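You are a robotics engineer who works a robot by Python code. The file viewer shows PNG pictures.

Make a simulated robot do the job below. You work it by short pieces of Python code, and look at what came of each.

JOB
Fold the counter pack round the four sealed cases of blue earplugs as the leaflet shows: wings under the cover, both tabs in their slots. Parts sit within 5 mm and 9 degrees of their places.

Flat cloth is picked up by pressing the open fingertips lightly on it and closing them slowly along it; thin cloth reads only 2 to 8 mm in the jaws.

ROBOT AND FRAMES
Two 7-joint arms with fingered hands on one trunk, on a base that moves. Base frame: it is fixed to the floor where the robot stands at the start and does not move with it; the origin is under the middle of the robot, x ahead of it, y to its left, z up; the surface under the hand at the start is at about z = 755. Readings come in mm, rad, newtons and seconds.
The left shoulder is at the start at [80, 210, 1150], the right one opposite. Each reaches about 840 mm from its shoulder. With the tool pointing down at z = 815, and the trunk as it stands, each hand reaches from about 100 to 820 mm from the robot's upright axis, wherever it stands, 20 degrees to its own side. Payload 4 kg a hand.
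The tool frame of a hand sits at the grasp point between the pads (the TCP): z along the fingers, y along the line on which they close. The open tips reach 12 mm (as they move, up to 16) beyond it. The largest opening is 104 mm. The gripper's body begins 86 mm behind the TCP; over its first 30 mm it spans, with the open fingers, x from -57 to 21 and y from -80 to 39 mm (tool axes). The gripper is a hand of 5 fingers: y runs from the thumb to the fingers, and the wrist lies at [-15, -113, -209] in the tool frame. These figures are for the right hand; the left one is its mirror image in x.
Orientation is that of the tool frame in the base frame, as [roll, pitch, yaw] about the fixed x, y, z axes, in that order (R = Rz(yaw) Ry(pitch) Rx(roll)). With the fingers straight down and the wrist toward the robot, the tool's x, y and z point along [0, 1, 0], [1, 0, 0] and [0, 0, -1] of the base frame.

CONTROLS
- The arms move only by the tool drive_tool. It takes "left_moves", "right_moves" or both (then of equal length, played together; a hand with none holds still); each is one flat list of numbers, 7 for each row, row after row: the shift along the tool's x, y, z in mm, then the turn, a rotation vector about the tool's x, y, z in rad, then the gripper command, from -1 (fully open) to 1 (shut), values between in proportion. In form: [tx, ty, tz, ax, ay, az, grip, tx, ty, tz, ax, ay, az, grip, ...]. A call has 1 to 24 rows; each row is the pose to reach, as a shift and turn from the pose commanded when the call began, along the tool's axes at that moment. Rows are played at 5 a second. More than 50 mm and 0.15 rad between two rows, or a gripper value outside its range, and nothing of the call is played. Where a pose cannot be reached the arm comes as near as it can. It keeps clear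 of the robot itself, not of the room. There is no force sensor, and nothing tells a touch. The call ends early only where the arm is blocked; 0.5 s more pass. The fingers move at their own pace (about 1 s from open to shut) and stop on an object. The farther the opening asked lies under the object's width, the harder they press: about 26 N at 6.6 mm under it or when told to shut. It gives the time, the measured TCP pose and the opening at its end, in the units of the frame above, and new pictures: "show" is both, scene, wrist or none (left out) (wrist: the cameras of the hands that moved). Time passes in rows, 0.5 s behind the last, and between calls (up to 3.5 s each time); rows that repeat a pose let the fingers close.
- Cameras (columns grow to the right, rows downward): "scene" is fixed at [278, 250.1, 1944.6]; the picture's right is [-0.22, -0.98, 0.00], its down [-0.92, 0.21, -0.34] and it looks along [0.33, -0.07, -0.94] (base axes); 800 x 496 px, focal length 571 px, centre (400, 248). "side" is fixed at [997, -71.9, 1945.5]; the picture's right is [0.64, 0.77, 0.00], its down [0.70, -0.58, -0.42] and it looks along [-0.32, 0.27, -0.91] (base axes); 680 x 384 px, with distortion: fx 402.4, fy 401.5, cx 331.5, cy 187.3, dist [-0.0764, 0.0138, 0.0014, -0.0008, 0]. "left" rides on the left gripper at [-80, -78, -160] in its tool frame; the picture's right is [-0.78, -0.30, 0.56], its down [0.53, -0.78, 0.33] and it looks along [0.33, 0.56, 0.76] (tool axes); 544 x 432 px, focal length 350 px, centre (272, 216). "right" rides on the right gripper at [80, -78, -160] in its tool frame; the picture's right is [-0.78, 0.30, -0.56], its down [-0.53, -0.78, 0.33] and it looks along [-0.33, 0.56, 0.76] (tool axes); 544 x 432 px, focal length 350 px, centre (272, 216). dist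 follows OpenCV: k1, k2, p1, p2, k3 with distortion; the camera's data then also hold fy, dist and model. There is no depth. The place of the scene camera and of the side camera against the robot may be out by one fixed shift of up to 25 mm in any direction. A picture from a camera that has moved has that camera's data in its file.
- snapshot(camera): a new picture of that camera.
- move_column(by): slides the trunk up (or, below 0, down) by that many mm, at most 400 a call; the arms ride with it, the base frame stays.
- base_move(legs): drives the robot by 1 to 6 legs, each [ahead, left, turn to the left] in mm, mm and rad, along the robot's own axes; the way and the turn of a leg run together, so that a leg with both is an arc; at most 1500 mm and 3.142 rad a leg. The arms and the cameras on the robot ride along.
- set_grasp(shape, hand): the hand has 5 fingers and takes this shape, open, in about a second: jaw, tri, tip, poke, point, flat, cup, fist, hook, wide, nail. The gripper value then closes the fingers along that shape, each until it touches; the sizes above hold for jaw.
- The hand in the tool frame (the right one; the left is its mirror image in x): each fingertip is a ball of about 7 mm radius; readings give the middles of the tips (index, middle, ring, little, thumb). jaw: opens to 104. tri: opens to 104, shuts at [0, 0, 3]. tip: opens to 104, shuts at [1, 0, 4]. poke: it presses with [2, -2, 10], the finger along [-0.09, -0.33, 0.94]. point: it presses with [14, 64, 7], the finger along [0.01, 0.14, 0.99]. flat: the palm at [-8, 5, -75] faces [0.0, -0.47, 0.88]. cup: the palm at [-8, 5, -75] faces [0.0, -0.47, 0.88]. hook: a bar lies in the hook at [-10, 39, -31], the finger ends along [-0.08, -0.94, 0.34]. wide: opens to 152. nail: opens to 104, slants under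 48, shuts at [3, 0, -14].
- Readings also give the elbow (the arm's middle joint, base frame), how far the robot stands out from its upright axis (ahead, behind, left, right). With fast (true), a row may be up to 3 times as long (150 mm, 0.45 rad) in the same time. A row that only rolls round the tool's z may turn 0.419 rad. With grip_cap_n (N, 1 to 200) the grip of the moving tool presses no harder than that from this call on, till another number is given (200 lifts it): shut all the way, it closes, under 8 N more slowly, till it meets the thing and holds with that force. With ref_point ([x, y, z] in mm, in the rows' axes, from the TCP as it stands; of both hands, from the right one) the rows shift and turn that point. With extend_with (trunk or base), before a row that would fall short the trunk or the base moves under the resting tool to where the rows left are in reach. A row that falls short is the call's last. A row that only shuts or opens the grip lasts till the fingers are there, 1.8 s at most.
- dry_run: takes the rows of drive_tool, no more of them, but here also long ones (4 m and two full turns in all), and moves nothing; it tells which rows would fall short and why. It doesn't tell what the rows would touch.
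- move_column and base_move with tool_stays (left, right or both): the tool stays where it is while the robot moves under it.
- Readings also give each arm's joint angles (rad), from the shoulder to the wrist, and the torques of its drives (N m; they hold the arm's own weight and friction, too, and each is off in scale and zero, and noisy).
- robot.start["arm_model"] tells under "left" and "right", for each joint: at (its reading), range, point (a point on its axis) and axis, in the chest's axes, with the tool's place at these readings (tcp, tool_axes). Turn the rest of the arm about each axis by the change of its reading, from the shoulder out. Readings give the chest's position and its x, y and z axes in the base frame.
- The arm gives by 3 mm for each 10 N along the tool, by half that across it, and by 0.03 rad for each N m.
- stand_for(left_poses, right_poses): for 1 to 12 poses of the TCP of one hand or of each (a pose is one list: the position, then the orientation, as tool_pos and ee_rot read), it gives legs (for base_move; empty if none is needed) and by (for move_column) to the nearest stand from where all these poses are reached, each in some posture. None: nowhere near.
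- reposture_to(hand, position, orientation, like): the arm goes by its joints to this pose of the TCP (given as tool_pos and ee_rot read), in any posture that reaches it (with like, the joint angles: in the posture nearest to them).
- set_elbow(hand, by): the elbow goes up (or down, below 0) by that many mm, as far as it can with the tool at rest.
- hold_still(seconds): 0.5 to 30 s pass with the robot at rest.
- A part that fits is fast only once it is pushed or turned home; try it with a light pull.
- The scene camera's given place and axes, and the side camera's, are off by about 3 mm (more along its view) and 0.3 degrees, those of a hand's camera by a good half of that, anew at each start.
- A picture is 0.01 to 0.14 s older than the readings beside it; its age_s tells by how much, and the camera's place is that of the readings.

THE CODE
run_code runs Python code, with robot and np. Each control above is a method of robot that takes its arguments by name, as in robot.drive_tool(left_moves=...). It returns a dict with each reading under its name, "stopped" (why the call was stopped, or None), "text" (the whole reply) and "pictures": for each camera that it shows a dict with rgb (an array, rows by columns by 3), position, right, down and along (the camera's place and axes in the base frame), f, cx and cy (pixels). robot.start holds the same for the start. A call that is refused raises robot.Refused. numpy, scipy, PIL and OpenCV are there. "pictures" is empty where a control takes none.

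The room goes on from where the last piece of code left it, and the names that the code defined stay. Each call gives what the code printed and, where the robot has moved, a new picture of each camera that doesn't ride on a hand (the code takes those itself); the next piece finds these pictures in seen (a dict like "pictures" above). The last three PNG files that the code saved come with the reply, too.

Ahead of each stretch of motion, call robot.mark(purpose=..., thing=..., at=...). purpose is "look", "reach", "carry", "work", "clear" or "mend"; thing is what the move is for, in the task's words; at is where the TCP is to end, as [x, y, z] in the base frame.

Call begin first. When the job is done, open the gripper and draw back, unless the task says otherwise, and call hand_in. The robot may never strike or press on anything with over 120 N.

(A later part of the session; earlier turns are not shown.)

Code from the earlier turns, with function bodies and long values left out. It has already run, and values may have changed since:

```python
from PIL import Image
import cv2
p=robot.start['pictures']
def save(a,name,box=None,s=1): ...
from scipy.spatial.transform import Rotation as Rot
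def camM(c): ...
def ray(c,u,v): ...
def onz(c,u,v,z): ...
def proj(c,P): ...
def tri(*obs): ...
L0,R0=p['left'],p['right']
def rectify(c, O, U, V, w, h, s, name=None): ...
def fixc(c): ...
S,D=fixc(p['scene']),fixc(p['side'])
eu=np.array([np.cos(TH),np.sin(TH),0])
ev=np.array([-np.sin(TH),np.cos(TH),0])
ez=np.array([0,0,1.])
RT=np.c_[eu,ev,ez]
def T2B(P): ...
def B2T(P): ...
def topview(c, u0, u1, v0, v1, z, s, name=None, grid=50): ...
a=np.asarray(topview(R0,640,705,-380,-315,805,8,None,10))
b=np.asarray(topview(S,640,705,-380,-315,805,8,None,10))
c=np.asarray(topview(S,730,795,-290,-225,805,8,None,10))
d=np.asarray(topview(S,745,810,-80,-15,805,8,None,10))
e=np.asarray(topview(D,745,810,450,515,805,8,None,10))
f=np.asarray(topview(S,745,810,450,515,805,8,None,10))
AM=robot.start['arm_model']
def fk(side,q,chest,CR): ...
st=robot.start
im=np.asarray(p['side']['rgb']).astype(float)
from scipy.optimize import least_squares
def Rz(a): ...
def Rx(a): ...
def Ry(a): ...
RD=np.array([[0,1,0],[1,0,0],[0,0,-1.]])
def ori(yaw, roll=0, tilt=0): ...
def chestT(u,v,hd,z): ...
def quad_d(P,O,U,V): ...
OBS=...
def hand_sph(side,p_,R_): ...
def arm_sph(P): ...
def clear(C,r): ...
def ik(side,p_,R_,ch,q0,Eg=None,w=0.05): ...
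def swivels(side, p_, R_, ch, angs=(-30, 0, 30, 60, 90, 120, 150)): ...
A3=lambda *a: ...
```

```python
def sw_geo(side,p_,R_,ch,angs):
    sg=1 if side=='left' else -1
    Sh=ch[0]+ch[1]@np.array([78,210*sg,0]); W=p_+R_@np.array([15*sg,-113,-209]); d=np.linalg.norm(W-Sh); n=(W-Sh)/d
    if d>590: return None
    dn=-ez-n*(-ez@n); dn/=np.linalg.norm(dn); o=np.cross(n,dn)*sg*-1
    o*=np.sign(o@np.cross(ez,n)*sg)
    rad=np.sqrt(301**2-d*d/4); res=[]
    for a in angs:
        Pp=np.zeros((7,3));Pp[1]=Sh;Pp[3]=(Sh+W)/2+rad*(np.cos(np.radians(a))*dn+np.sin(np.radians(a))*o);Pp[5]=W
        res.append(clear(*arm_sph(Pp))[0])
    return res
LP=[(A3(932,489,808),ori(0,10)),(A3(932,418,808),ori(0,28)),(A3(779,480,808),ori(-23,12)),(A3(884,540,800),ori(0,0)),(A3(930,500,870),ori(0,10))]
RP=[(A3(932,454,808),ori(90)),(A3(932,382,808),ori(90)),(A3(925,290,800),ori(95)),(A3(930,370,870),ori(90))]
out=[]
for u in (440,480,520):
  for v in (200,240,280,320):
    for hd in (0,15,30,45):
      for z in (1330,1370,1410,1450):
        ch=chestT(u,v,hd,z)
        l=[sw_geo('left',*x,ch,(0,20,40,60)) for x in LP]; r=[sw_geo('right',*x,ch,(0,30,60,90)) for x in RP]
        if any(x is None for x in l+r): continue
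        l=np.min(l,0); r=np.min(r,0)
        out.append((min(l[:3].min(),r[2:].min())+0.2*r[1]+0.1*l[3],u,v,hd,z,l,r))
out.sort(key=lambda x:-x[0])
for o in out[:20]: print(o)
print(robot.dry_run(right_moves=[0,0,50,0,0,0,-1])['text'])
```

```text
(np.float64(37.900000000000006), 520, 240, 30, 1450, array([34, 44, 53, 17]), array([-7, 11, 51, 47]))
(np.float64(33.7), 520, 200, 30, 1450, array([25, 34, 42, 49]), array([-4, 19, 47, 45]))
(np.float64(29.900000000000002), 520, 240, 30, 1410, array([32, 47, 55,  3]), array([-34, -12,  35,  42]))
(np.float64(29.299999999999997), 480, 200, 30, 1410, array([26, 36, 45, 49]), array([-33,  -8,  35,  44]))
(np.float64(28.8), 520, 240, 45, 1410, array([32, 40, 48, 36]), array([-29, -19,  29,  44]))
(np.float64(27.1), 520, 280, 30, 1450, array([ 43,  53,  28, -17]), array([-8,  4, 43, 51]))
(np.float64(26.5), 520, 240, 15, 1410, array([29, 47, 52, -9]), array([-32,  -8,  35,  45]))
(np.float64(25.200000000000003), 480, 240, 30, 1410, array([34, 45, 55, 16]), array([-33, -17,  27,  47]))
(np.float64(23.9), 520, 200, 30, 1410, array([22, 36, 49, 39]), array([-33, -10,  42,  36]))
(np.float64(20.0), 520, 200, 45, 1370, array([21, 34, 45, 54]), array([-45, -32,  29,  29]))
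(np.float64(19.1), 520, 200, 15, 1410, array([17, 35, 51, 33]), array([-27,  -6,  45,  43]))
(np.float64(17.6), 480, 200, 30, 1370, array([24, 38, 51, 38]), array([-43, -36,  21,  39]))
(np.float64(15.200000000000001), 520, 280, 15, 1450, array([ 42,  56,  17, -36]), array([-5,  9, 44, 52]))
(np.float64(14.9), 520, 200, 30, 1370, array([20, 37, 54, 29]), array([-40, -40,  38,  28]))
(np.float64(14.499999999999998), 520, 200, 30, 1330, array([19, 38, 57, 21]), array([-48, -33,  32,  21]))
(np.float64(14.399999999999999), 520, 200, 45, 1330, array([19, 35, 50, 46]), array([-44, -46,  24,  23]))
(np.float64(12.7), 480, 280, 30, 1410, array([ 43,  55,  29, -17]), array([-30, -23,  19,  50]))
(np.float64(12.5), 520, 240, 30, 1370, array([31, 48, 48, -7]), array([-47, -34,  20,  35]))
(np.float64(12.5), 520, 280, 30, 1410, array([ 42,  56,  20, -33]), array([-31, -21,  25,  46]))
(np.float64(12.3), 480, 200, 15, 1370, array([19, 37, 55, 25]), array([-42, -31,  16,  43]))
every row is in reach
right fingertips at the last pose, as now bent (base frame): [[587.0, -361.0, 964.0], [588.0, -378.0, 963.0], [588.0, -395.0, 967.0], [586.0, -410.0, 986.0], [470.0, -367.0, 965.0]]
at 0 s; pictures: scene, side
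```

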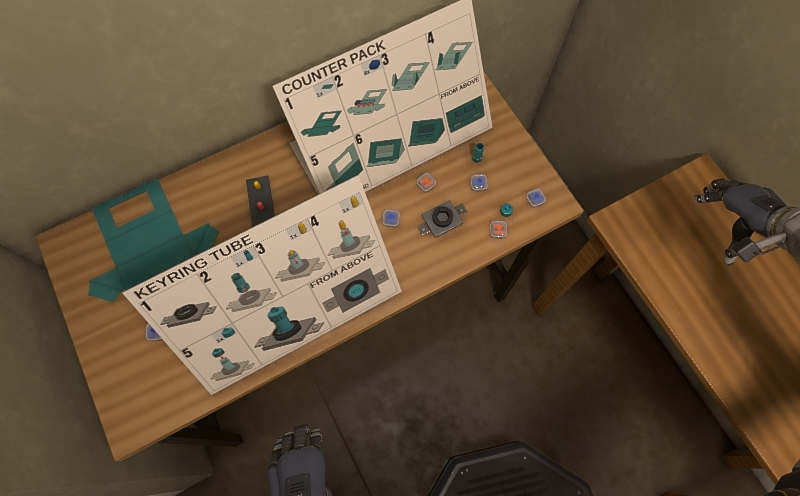

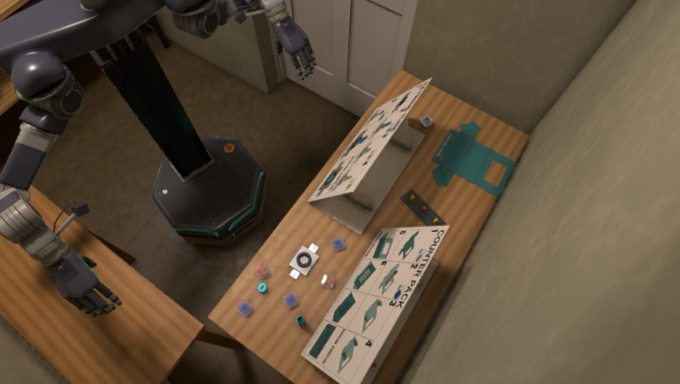

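```python
cmd={}; grip={'left':-1.,'right':-1.}; last={}
def meas(side,r=None):
    r=r or last['r']
    return B2T(r[side+'_tool_pos']), RT.T@Rot.from_euler('xyz',r[side+'_ee_rot']).as_matrix()
def sync(*sides):
    for s in sides or ('left','right'): cmd[s]=meas(s)
def chest_now():
    r=last['r']; return B2T(r['chest position']), RT.T@np.array(r['chest axes']).T
def tipsT(s):
    p_,R_=meas(s); return p_+np.array(last['r'][s+'_fingertips'])@R_.T
def rep(r,sides=('left','right'),tips=False):
    last['r']=r
    if r.get('stopped'): print('STOPPED',r['stopped'])
    ch=chest_now(); print('t',r['clock'],'chest',ch[0],'hd %.1f'%np.degrees(np.arctan2(ch[1][1,0],ch[1][0,0])))
    for s in sides:
        p_,R_=meas(s); q=r[s+'_joint angles']; P=fk(s,q,*ch)[2]
        dv='' if s not in cmd else 'dev %s %s'%(p_-cmd[s][0],np.degrees(Rot.from_matrix(R_@cmd[s][1].T).as_rotvec()))
        print(s,p_,dv,'gap',r[s+'_finger_gap'],'elbow',B2T(r[s+'_elbow']),'clr',clear(*arm_sph(P)),clear(*hand_sph(s,p_,R_)),'q',[round(float(x),2) for x in q])
        if tips: print('   tips tool',np.array(r[s+'_fingertips']).tolist(),'\n   tips T',np.round(tipsT(s),1).tolist())
    return r
last['r']=robot.start
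robot.mark(purpose='reach',thing='sealed cases of blue earplugs',at=T2B([672,-348,806]).tolist())
r=robot.move_column(by=290)
r=robot.set_grasp(shape='tip',hand='left'); r=robot.set_grasp(shape='tip',hand='right')
r=robot.base_move(legs=[[385,0,0]])
rep(r,tips=True); sync()
print(r['text'])
for k in ('left','right'):
    globals()['c_'+k]=robot.snapshot(camera=k)['pictures'][k]; save(globals()['c_'+k],k+'.png',None,2)
```

```text
t 8.8 chest [ 381.8 -106.1 1438.7] hd -15.5
left [ 758.   172.1 1304.1]  gap 103.9 elbow [ 477.3  341.6 1308.2] clr (310, 'wallL', 6) (280, 'K', 6) q [-1.2, -1.16, 2.24, 2.29, 1.53, -1.7, 0.18]
   tips tool [[-1.4, 57.0, 2.3], [9.0, -3.0, -46.7], [24.7, -7.2, -55.0], [36.1, -8.5, -62.4], [0.3, -59.7, 1.5]] 
   tips T [[812.5, 155.4, 1301.8], [757.5, 181.7, 1350.8], [757.7, 197.9, 1359.0], [759.5, 209.3, 1366.4], [700.6, 188.4, 1302.6]]
right [ 793.6 -601.4 1308.7]  gap 103.7 elbow [ 442.4 -610.6 1333.2] clr (120, 'wallR', 6) (121, 'wallR', 7) q [1.1, 1.25, -0.92, 1.62, 1.04, -1.58, 0.23]
   tips tool [[1.2, 58.1, 1.6], [-8.5, -3.3, -47.7], [-25.8, -6.6, -54.5], [-36.4, -9.3, -62.1], [0.5, -60.1, 1.2]] 
   tips T [[849.9, -615.8, 1307.1], [788.2, -608.6, 1356.4], [780.4, -624.4, 1363.2], [774.9, -633.9, 1370.8], [735.9, -584.7, 1307.5]]
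clock: 8.8
left_tool_pos: [683.8, 369.6, 1304.1]
left_ee_rot: [3.141, 0.002, 1.571]
left_finger_gap: 103.9
left_shape: tip
left_fingertips: [[-1.4, 57.0, 2.3], [9.0, -3.0, -46.7], [24.7, -7.2, -55.0], [36.1, -8.5, -62.4], [0.3, -59.7, 1.5]]
left_joint angles: [-1.201, -1.162, 2.243, 2.29, 1.529, -1.702, 0.18]
left_joint torques: [0.1, -10.19, 2.69, -0.8, -0.28, 1.17, 0.04]
left_elbow: [367.8, 457.4, 1308.2]
right_tool_pos: [926.1, -365.8, 1308.7]
right_ee_rot: [-3.141, 0.001, 1.571]
right_finger_gap: 103.7
right_shape: tip
right_fingertips: [[1.2, 58.1, 1.6], [-8.5, -3.3, -47.7], [-25.8, -6.6, -54.5], [-36.4, -9.3, -62.1], [0.5, -60.1, 1.2]]
right_joint angles: [1.105, 1.255, -0.918, 1.621, 1.04, -1.58, 0.234]
right_joint torques: [-1.12, 12.55, 3.53, 2.31, -0.27, 1.01, 0.02]
right_elbow: [590.3, -469.1, 1333.2]
trunk travel left (down, up): [-814.0, 26.0]
robot x, y, heading: [396.2, 1.9, 0.003]
stands out: [595.0, 270.0, 519.0, 538.0]
chest position: [396.3, 0.5, 1438.7]
chest axes: [[1.0, 0.0015, 0.0005], [-0.0015, 1.0, 0.0], [-0.0005, 0.0, 1.0]]
at 9 s; pictures: scene, side, left.png, right.png
```

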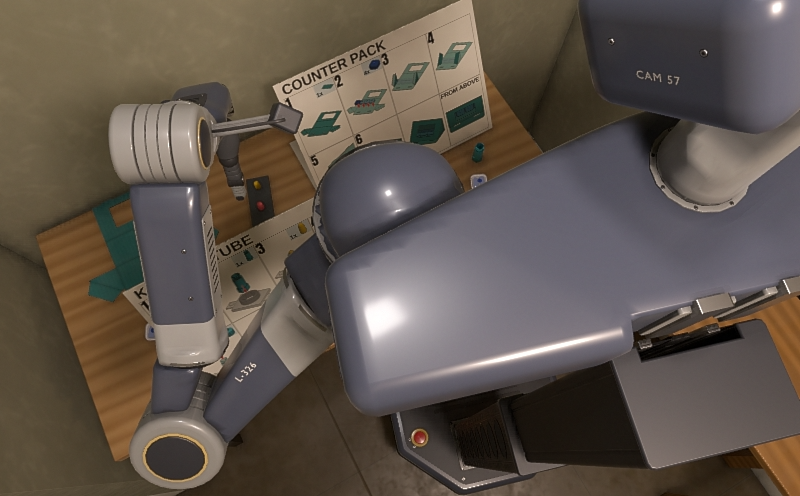

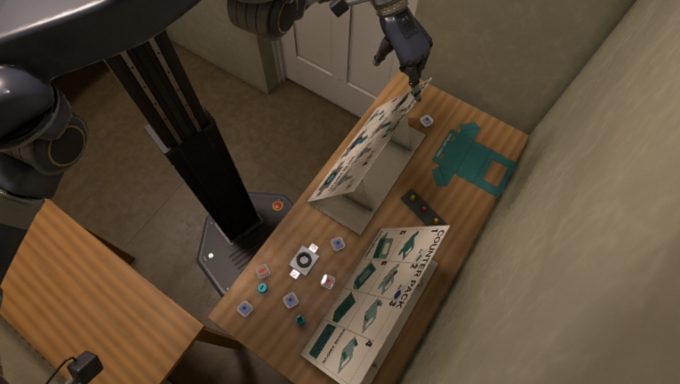

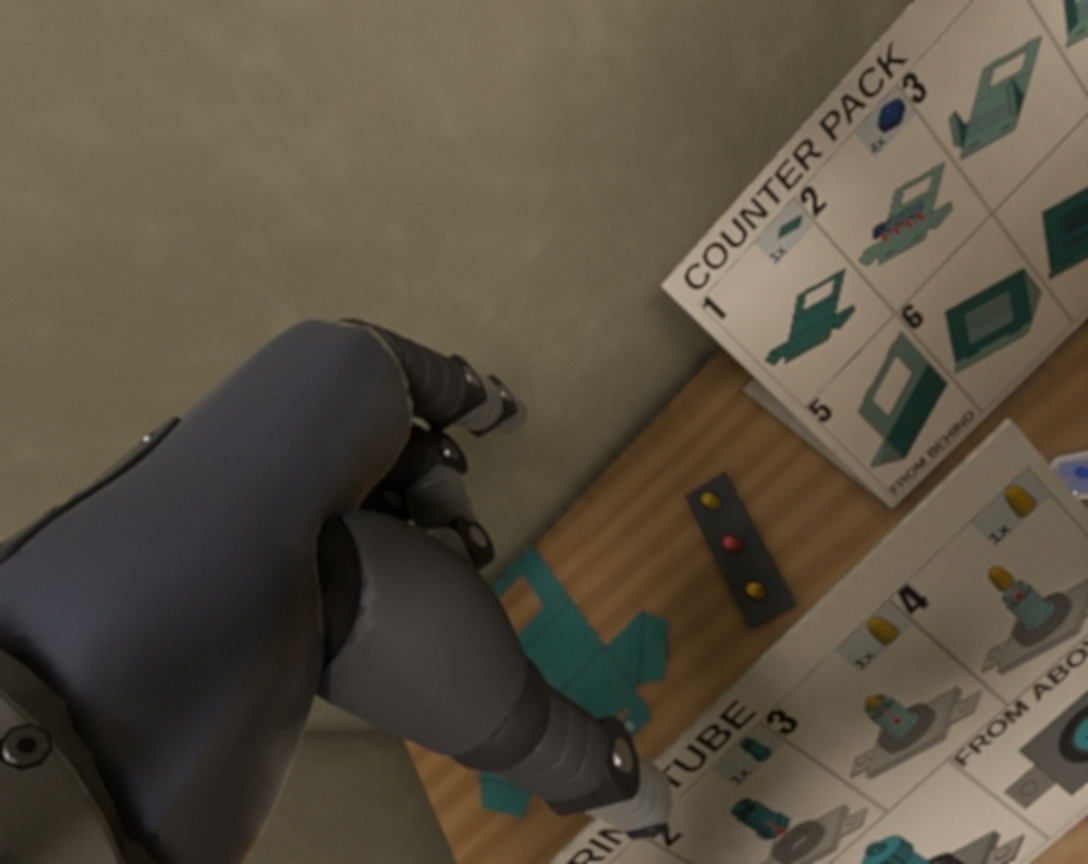

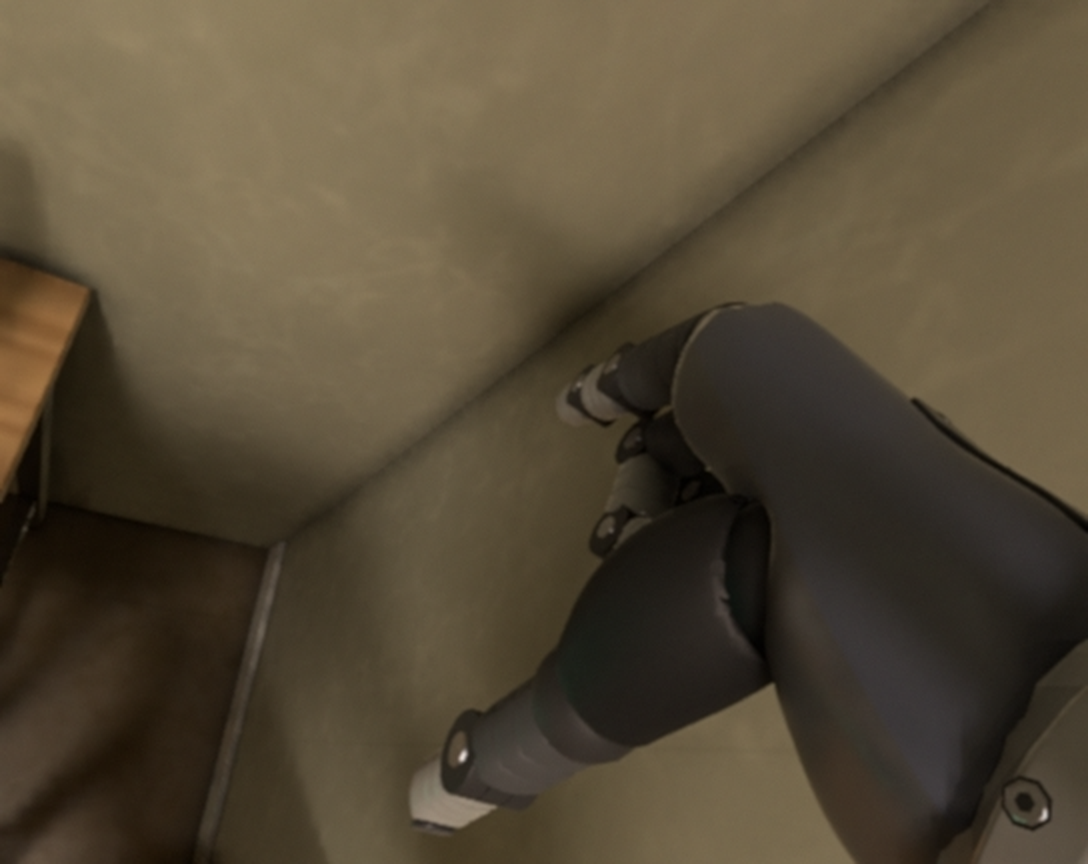

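```python
from scipy.interpolate import PchipInterpolator
def G(gap): return float(np.clip(1-gap/52.,-1,1))
def mkpath(side,wps,step,astep):
    p0,R0_=cmd[side]; ps=[p0];Rs=[R0_];gs=[grip[side]]
    for w in wps:
        ps.append(np.array(w[0],float) if w[0] is not None else ps[-1]); Rs.append(w[1] if len(w)>1 and w[1] is not None else Rs[-1]); gs.append(w[2] if len(w)>2 and w[2] is not None else gs[-1])
    s=[0]
    for i in range(1,len(ps)):
        st_=wps[i-1][3] if len(wps[i-1])>3 else step
        s.append(s[-1]+max(np.linalg.norm(ps[i]-ps[i-1])/st_,np.linalg.norm(Rot.from_matrix(Rs[i]@Rs[i-1].T).as_rotvec())/astep,0.3))
    rv=[Rot.from_matrix(R0_.T@R_).as_rotvec() for R_ in Rs]
    X=np.c_[(np.array(ps)-p0)@R0_,rv,gs]
    return np.array(s),X
def rows_for(s,X,n,ease,lin):
    t=np.arange(1,n+1)/n
    if ease: t=0.6*t+0.4*(3*t*t-2*t**3)
    if lin or len(s)==2: return np.array([np.interp(t*s[-1],s,X[:,k]) for k in range(7)]).T
    return PchipInterpolator(s,X)(t*s[-1])
def okrows(Rw):
    A=np.vstack([np.zeros(7),Rw]); r=Rot.from_rotvec(A[:,3:6])
    return np.linalg.norm(np.diff(A[:,:3],axis=0),axis=1).max()<49.5 and (r[:-1].inv()*r[1:]).magnitude().max()<0.148
def plan(left=None,right=None,step=40,astep=0.12,ease=True,lin=False,n=None):
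    W={k:mkpath(k,w,step,astep) for k,w in (('left',left),('right',right)) if w}
    n=n or int(np.ceil(max(s[-1] for s,X in W.values())))
    while True:
        Rw={k:rows_for(*W[k],n,ease,lin) for k in W}
        if all(okrows(x) for x in Rw.values()): break
        n+=1
    return {k:[(cmd[k][0]+cmd[k][1]@x[:3],cmd[k][1]@Rot.from_rotvec(x[3:6]).as_matrix(),float(np.clip(x[6],-1,1))) for x in Rw[k]] for k in Rw}
def torows(k,poses):
    p0,R0_=cmd[k]
    return [float(v) for p_,R_,g in poses for v in np.r_[(p_-p0)@R0_,Rot.from_matrix(R0_.T@R_).as_rotvec(),g]]
def sim(PL,verbose=False):
    ch=chest_now()
    for k,poses in PL.items():
        q=np.array(last['r'][k+'_joint angles']); worst=(1e9,);wh=(1e9,);em=0
        for i,(p_,R_,g) in enumerate(poses):
            q,e,P=ik(k,p_,R_,ch,q); c=clear(*arm_sph(P)); h=clear(*hand_sph(k,p_,R_)); em=max(em,e)
            if c[0]<worst[0]: worst=c+(i,)
            if h[0]<wh[0]: wh=h+(i,)
            if verbose: print(i,p_,P[3],c,h,round(e,1),np.round(q,2).tolist())
        print('sim',k,len(poses),'rows arm',worst,'hand',wh,'err %.1f'%em,'elbow',P[3],np.round(q,2).tolist())
def dry(PL):
    idx=np.unique(np.round(np.linspace(0,len(next(iter(PL.values())))-1,24)).astype(int))
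    print(robot.dry_run(**{k+'_moves':torows(k,[v[i] for i in idx]) for k,v in PL.items()})['text'])
def play(PL,tips=False,show=None,**kw):
    n=len(next(iter(PL.values()))); parts=int(np.ceil(n/24)); b=np.linspace(0,n,parts+1).astype(int)
    for i in range(parts):
        args={k+'_moves':torows(k,v[b[i]:b[i+1]]) for k,v in PL.items()}
        r=robot.drive_tool(**args,**kw)
        last['r']=r
        if r.get('stopped'):
            print(r['text']); rep(r,list(PL),tips); sync(*PL); return r
        for k,v in PL.items(): cmd[k]=v[b[i+1]-1][:2]; grip[k]=v[b[i+1]-1][2]
    ex=[l for l in r['text'].split('\n') if not l.startswith(('clock','left_','right_','trunk travel','robot x','stands out','chest '))]
    if ex: print(ex)
    return rep(r,list(PL),tips)
def go(left=None,right=None,tips=False,cap=None,**kw):
    return play(plan(left,right,**kw),tips,**({'grip_cap_n':cap} if cap else {}))
pics=[]
def snap(k,name=None,s=2,box=None):
    c=robot.snapshot(camera=k)['pictures'][k]
    if k in('scene','side'): c=fixc(c)
    pics.append((k,c))
    if name: save(c,name,box,s)
    return c
def mark(purpose,thing,P): robot.mark(purpose=purpose,thing=thing,at=[float(x) for x in T2B(P)])
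PL=plan(right=[((700,-440,1100),ori(-8),G(80)),((670,-348,900),ori(-5),G(56))])
sim(PL); dry(PL)
mark('reach','blue earplug case',(670,-348,806))
play(PL,tips=True)
R1=snap('right','a.png')
```

```text
sim right 13 rows arm (126, 'wallR', 6, 0) hand (139, 'wallR', 7, 0) err 0.1 elbow [ 310.5 -497.3 1206.5] [1.74, 0.63, -2.57, 1.7, -0.19, -0.7, 0.93]
every row is in reach
right fingertips at the last pose, as now bent (base frame): [[796.0, -144.0, 897.0], [738.0, -165.0, 946.0], [737.0, -181.0, 953.0], [738.0, -192.0, 961.0], [681.0, -166.0, 897.0]]
["right joints allow a turn about the tool's z of: [2.269, -0.873]"]
t 11.8 chest [ 384.4 -107.5 1438.3] hd -15.5
right [ 672.3 -349.5  896.5] dev [ 2.3 -1.5 -3.5] [0.2 0.1 0.2] gap 53.0 elbow [ 340.6 -528.1 1220.1] clr (199, 'wallR', 6) (207, 'C', 6) q [1.55, 0.71, -2.55, 1.7, -0.24, -0.71, 1.15]
   tips tool [[0.5, 33.8, 3.6], [-9.2, -3.5, -48.6], [-24.7, -7.3, -56.3], [-37.6, -7.7, -61.1], [0.0, -36.2, 2.8]] 
   tips T [[706.0, -351.8, 892.8], [668.1, -358.5, 945.1], [663.0, -373.6, 952.7], [661.6, -386.5, 957.5], [636.2, -346.5, 893.8]]
at 12 s; pictures: scene, side, a.png
```

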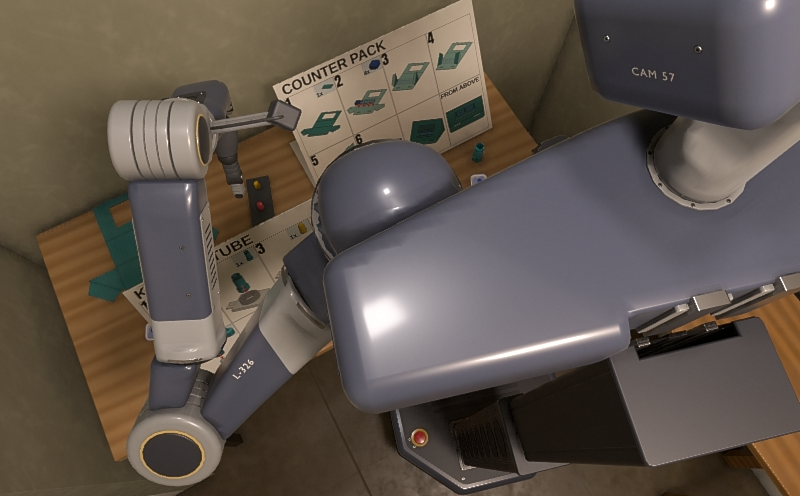

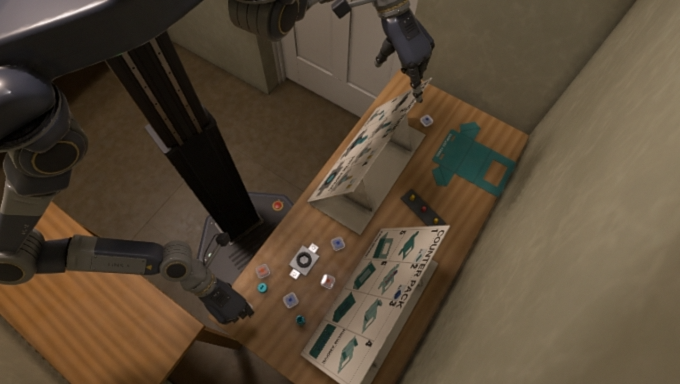

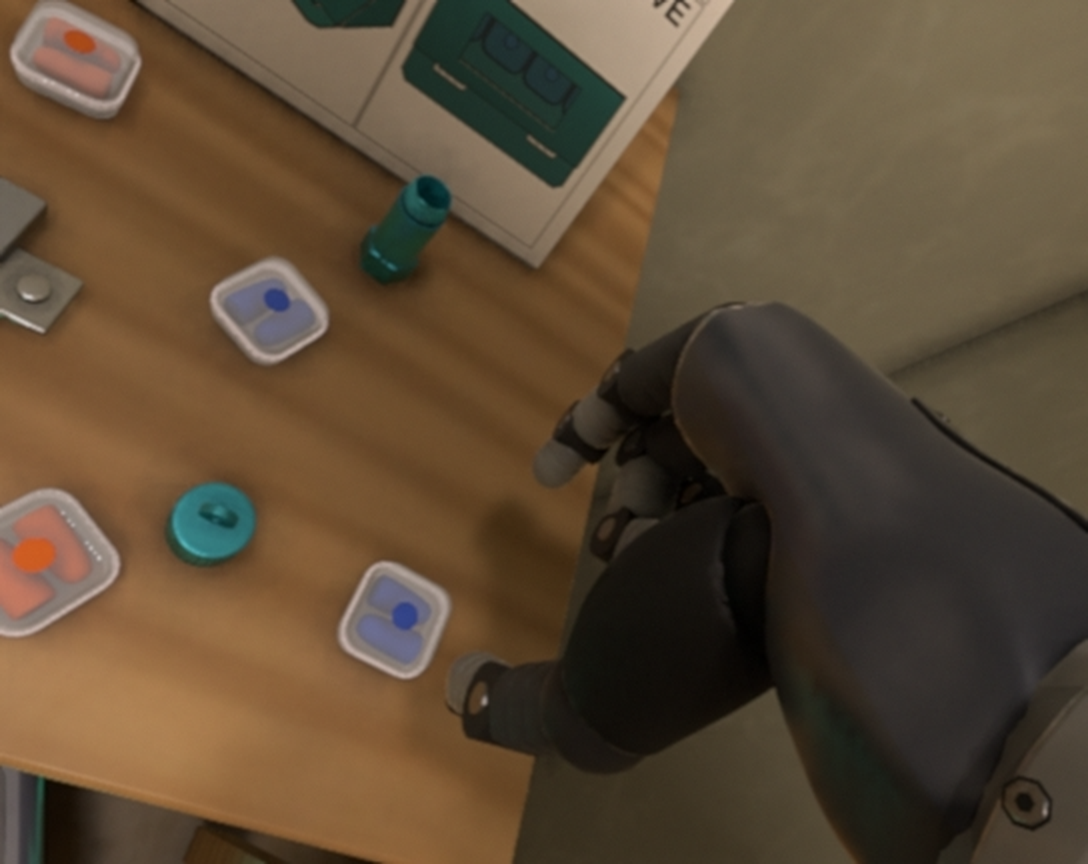

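```python
sync('right')
def triT(*o):
    P,e=tri(*o); return B2T(P),e
def onT(c,u,v,z): return B2T(onz(c,u,v,z))
print('seal C',triT((R0,75,61.5),(R1,202.3,307.7)), triT((S,537,195.5),(R1,202.3,307.7)))
CBRn=triT((S,492,127),(R1,268,133.5)); print(CBRn)
LU=T2B([0.019,-1,0]); LV=T2B([-0.5,-0.0095,-0.866]); O=T2B(CBRn[0])
rectify(R1,O-125*LU-130*LV,LU,LV,130,135,10,'a.png')
a=np.asarray(topview(R1,640,705,-380,-315,803,10,None,10)); b=np.asarray(topview(R1,730,795,-290,-225,803,10,None,10))
Image.fromarray(np.hstack([a,b])).save('b.png')
save(R1,'c.png',(0,0,240,200),6)
```

```text
seal C (array([ 668.1, -349.1,  816.8]), [0.1, 0.1]) (array([ 676. , -358.9,  789.2]), [0.3, 0.3])
(array([ 866.8, -358.1,  800.8]), [1.3, 1.3])
at 12 s; pictures: a.png, b.png, c.png
```

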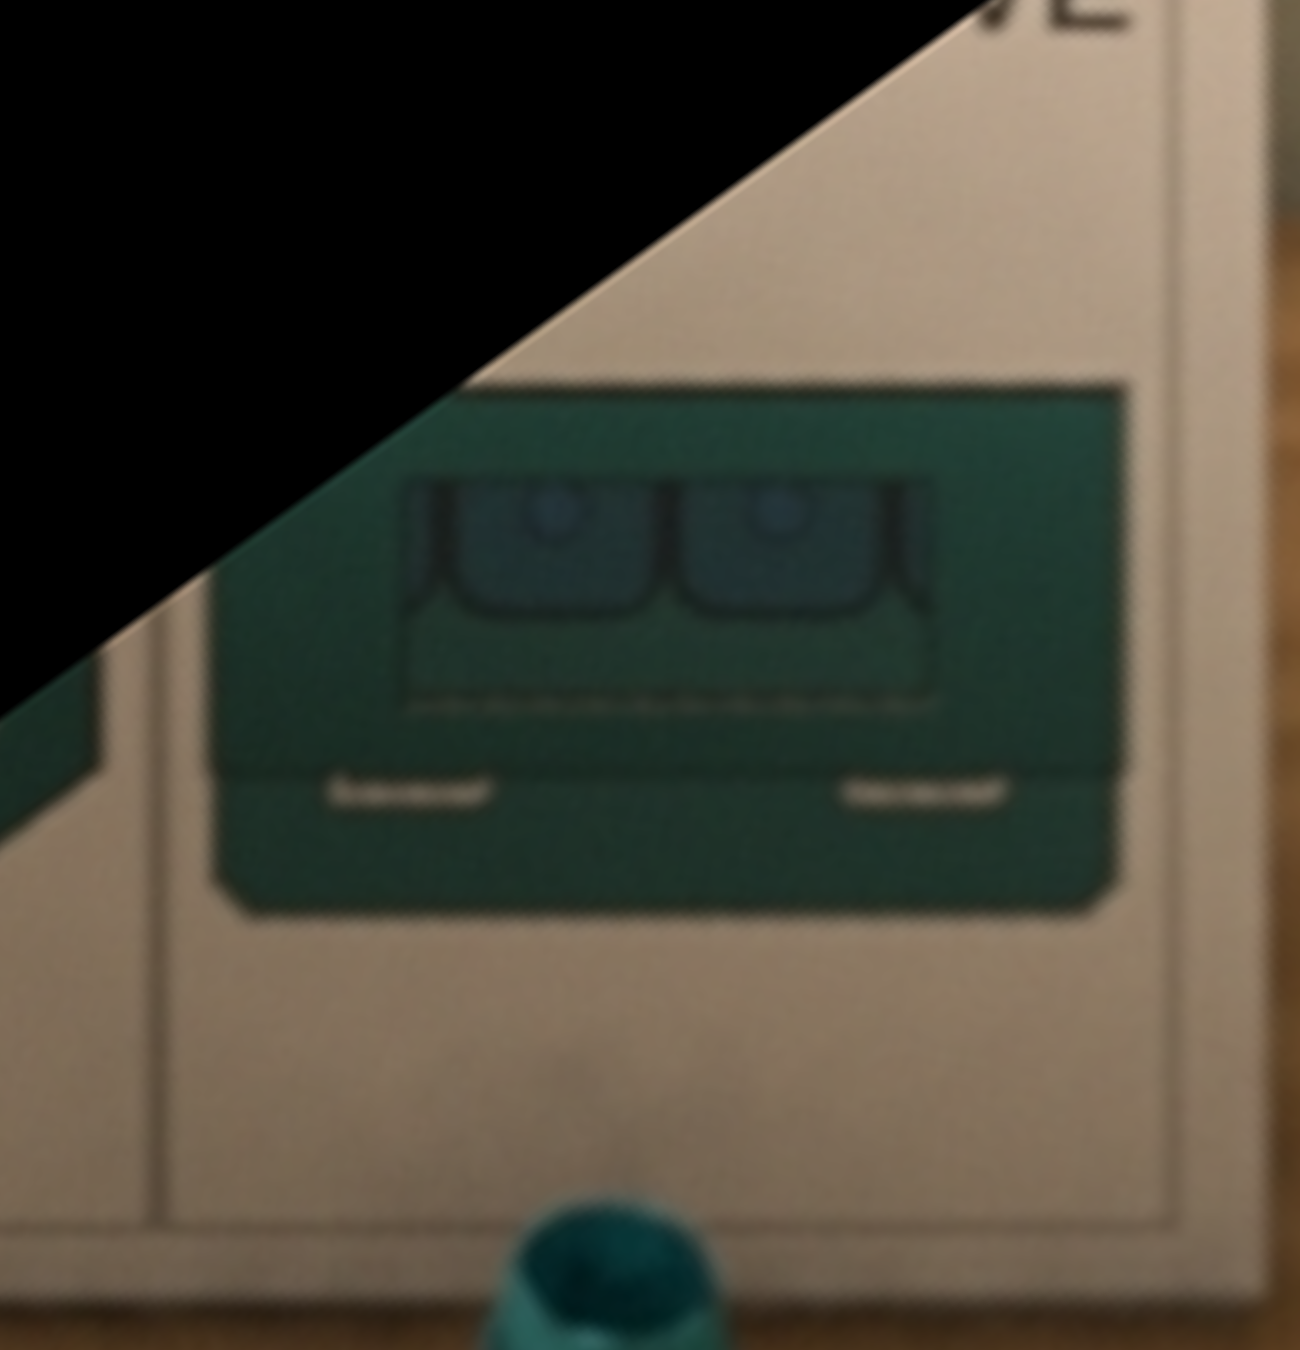

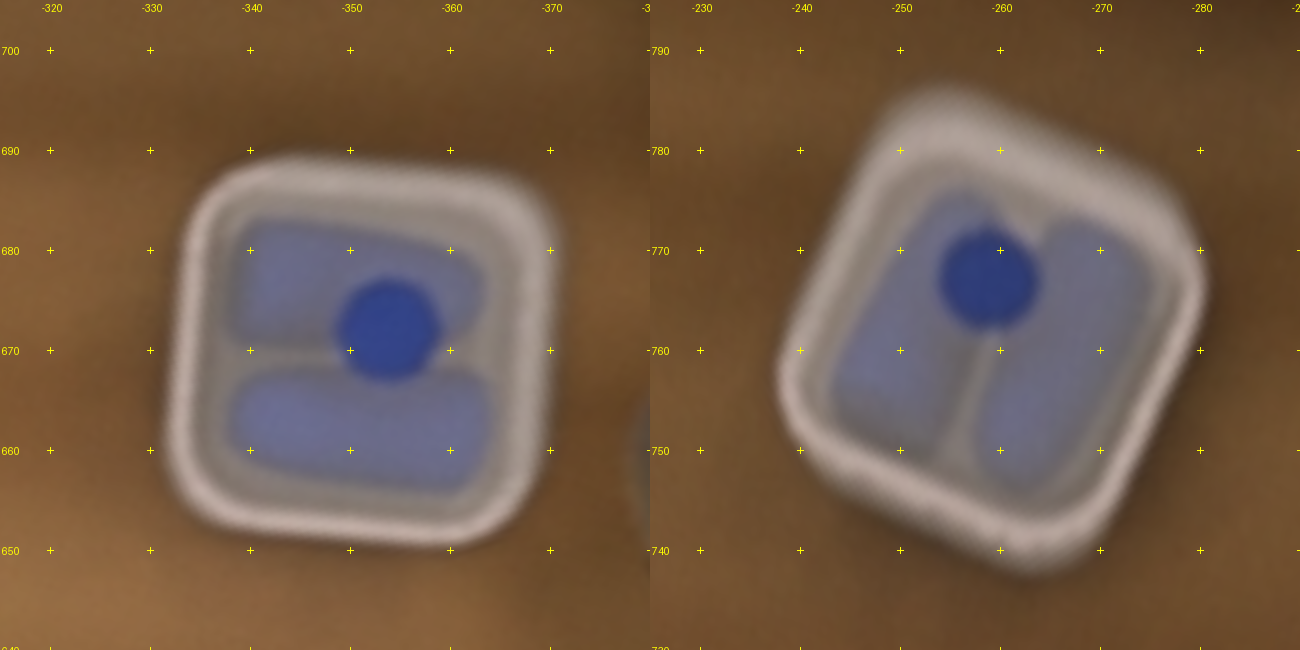

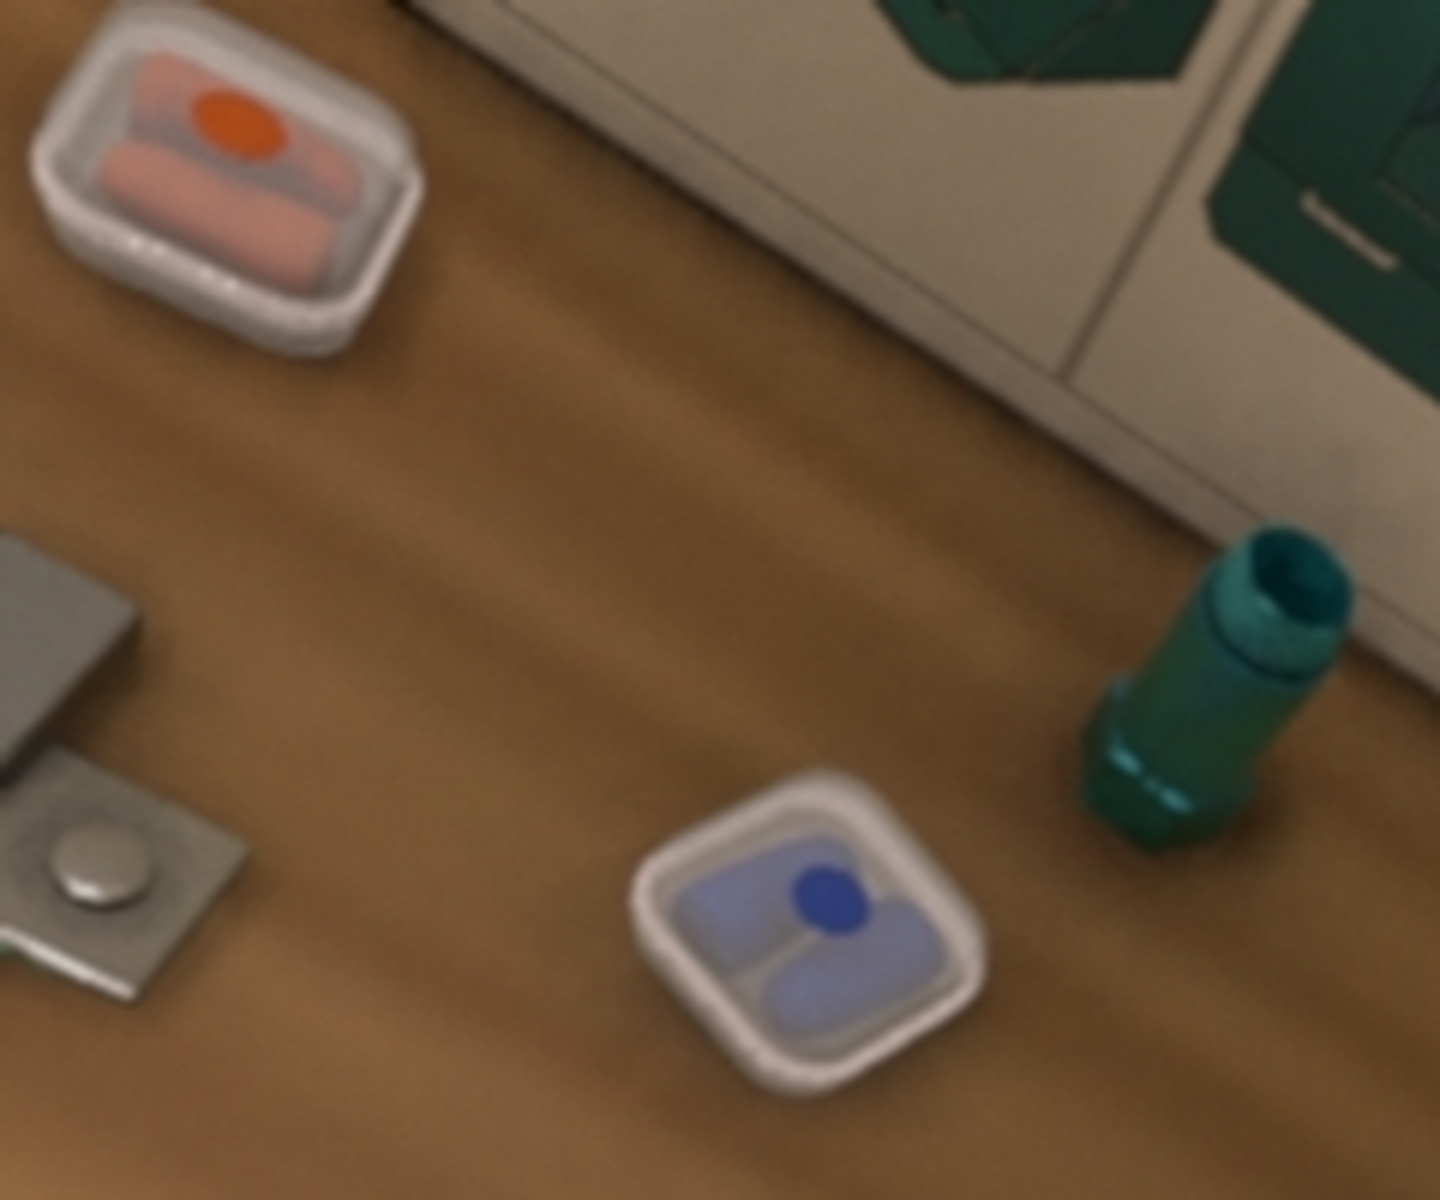

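```python
for z in (795,800):
    for nm,c in (('R0',R0),('R1',R1),('S',S),('D',D)):
        im=rectify(c,T2B([700,-400,z]),-ev,-eu,45,30,4).astype(float); pr=(im[...,0]-im[...,2]).mean(0); g=np.gradient(cv2.GaussianBlur(pr[None],(0,0),2)[0])
        im=rectify(c,T2B([620,-290,z]),-ev,-eu,50,45,4).astype(float); pr2=(im[...,0]).mean(1); g2=np.gradient(cv2.GaussianBlur(pr2[None],(0,0),2)[0])
        print(z,nm,'right edge v',-400-g.argmin()/4,'near edge u',620-g2.argmin()/4)
ims=[np.asarray(topview(c,570,700,-440,-250,797,4,None,20)) for c in (R0,R1,S,D)]
Image.fromarray(np.vstack([np.hstack(ims[:2]),np.hstack(ims[2:])])).save('a.png')
print(triT((D,245.3,309.5),(R1,202.3,307.7)))
```

```text
795 R0 right edge v -427.0 near edge u 580.75
795 R1 right edge v -428.5 near edge u 593.5
795 S right edge v -425.25 near edge u 589.75
795 D right edge v -424.75 near edge u 594.5
800 R0 right edge v -426.5 near edge u 577.75
800 R1 right edge v -425.5 near edge u 593.75
800 S right edge v -422.75 near edge u 588.75
800 D right edge v -425.0 near edge u 596.0
(array([ 672. , -350.5,  807.1]), [2.4, 2.4])
at 12 s; pictures: a.png
```

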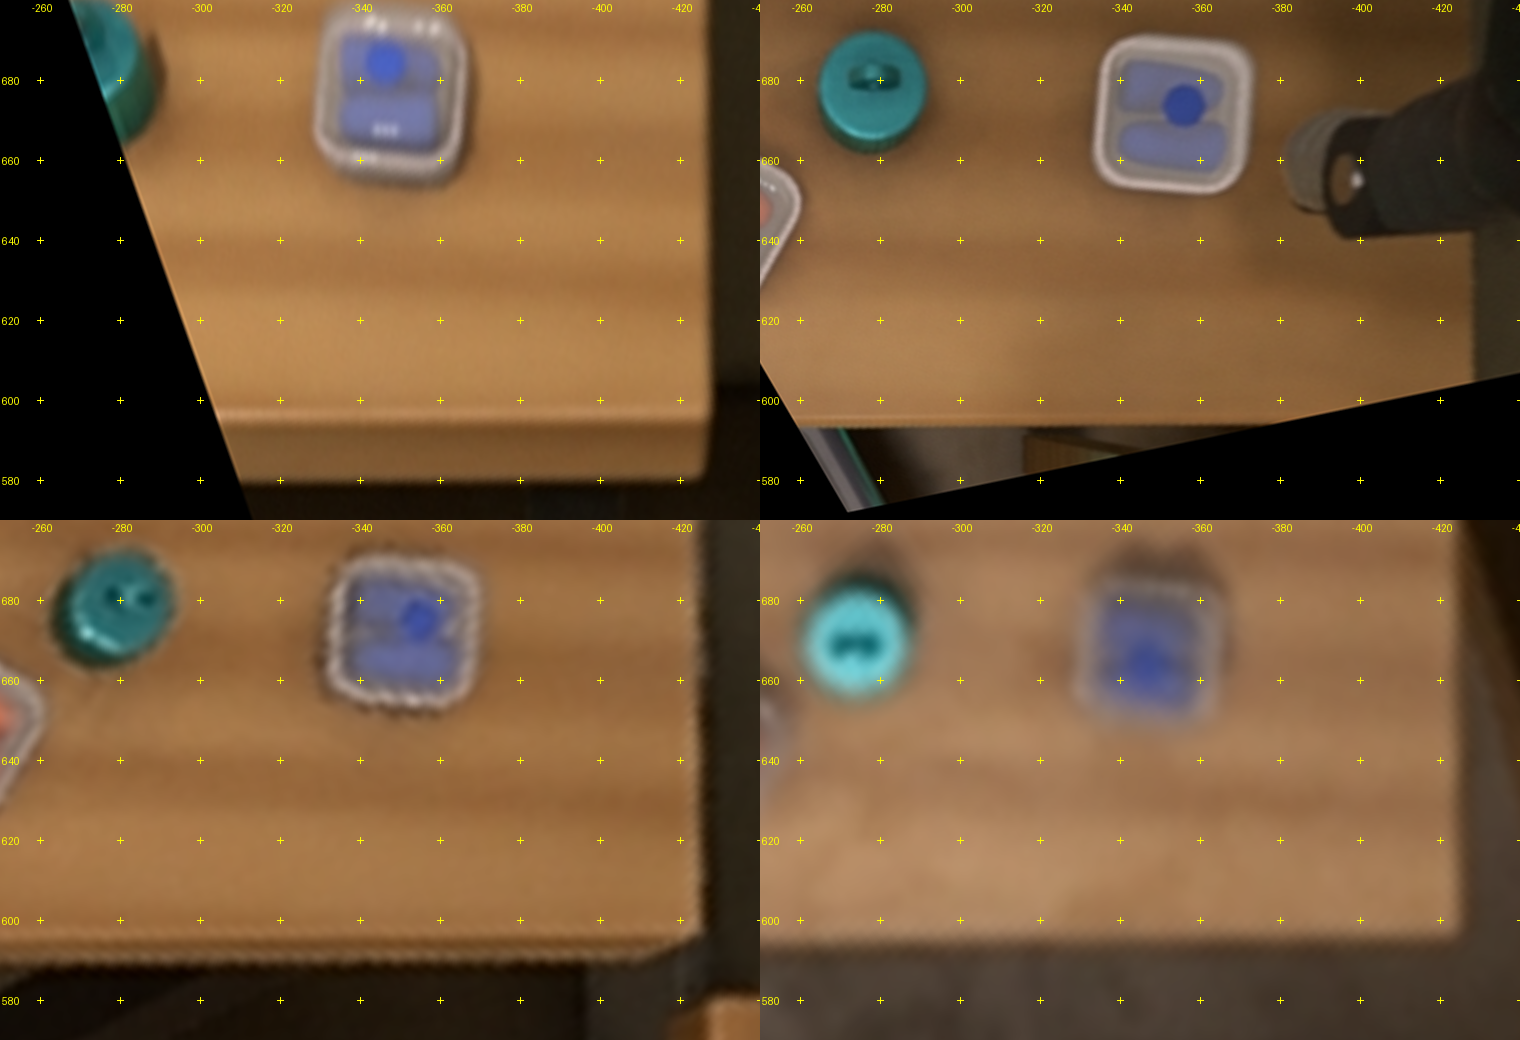

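```python
ZT=798.5
go(right=[((669.5,-349.7,835),ori(-4),None,35),((669.5,-349.7,812),None,None,12)],tips=True)
R2=snap('right')
save(R2,'a.png',(150,180,400,400),4)
print(triT((R1,202.3,307.7),(R0,75,61.5)))
```

```text
['right hand out of reach, approached as far as the arm can: row 2 (row 2: joint 3 at its end (1 is at the shoulder); short by 20.0 mm and 0.0 rad)', "right joints allow a turn about the tool's z of: [0.0, -5.411]"]
t 13.4 chest [ 384.1 -107.7 1438.4] hd -15.5
right [ 672.5 -349.3  856.3] dev [ 3.   0.4 44.3] [-0.  -0.3 -0.4] gap 54.0 elbow [ 361.9 -528.6 1217. ] clr (199, 'wallR', 6) (187, 'C', 6) q [1.45, 0.69, -2.56, 1.54, -0.36, -0.64, 1.35]
   tips tool [[0.0, 35.5, 4.4], [-9.0, -4.8, -46.9], [-24.7, -7.3, -56.3], [-37.6, -7.7, -61.1], [0.0, -36.2, 2.8]] 
   tips T [[708.0, -352.0, 852.1], [666.8, -357.9, 903.2], [663.1, -373.4, 912.6], [661.7, -386.2, 917.4], [636.5, -346.6, 853.3]]
(array([ 668.1, -349.1,  816.8]), [0.1, 0.1])
at 13 s; pictures: scene, side, a.png
```

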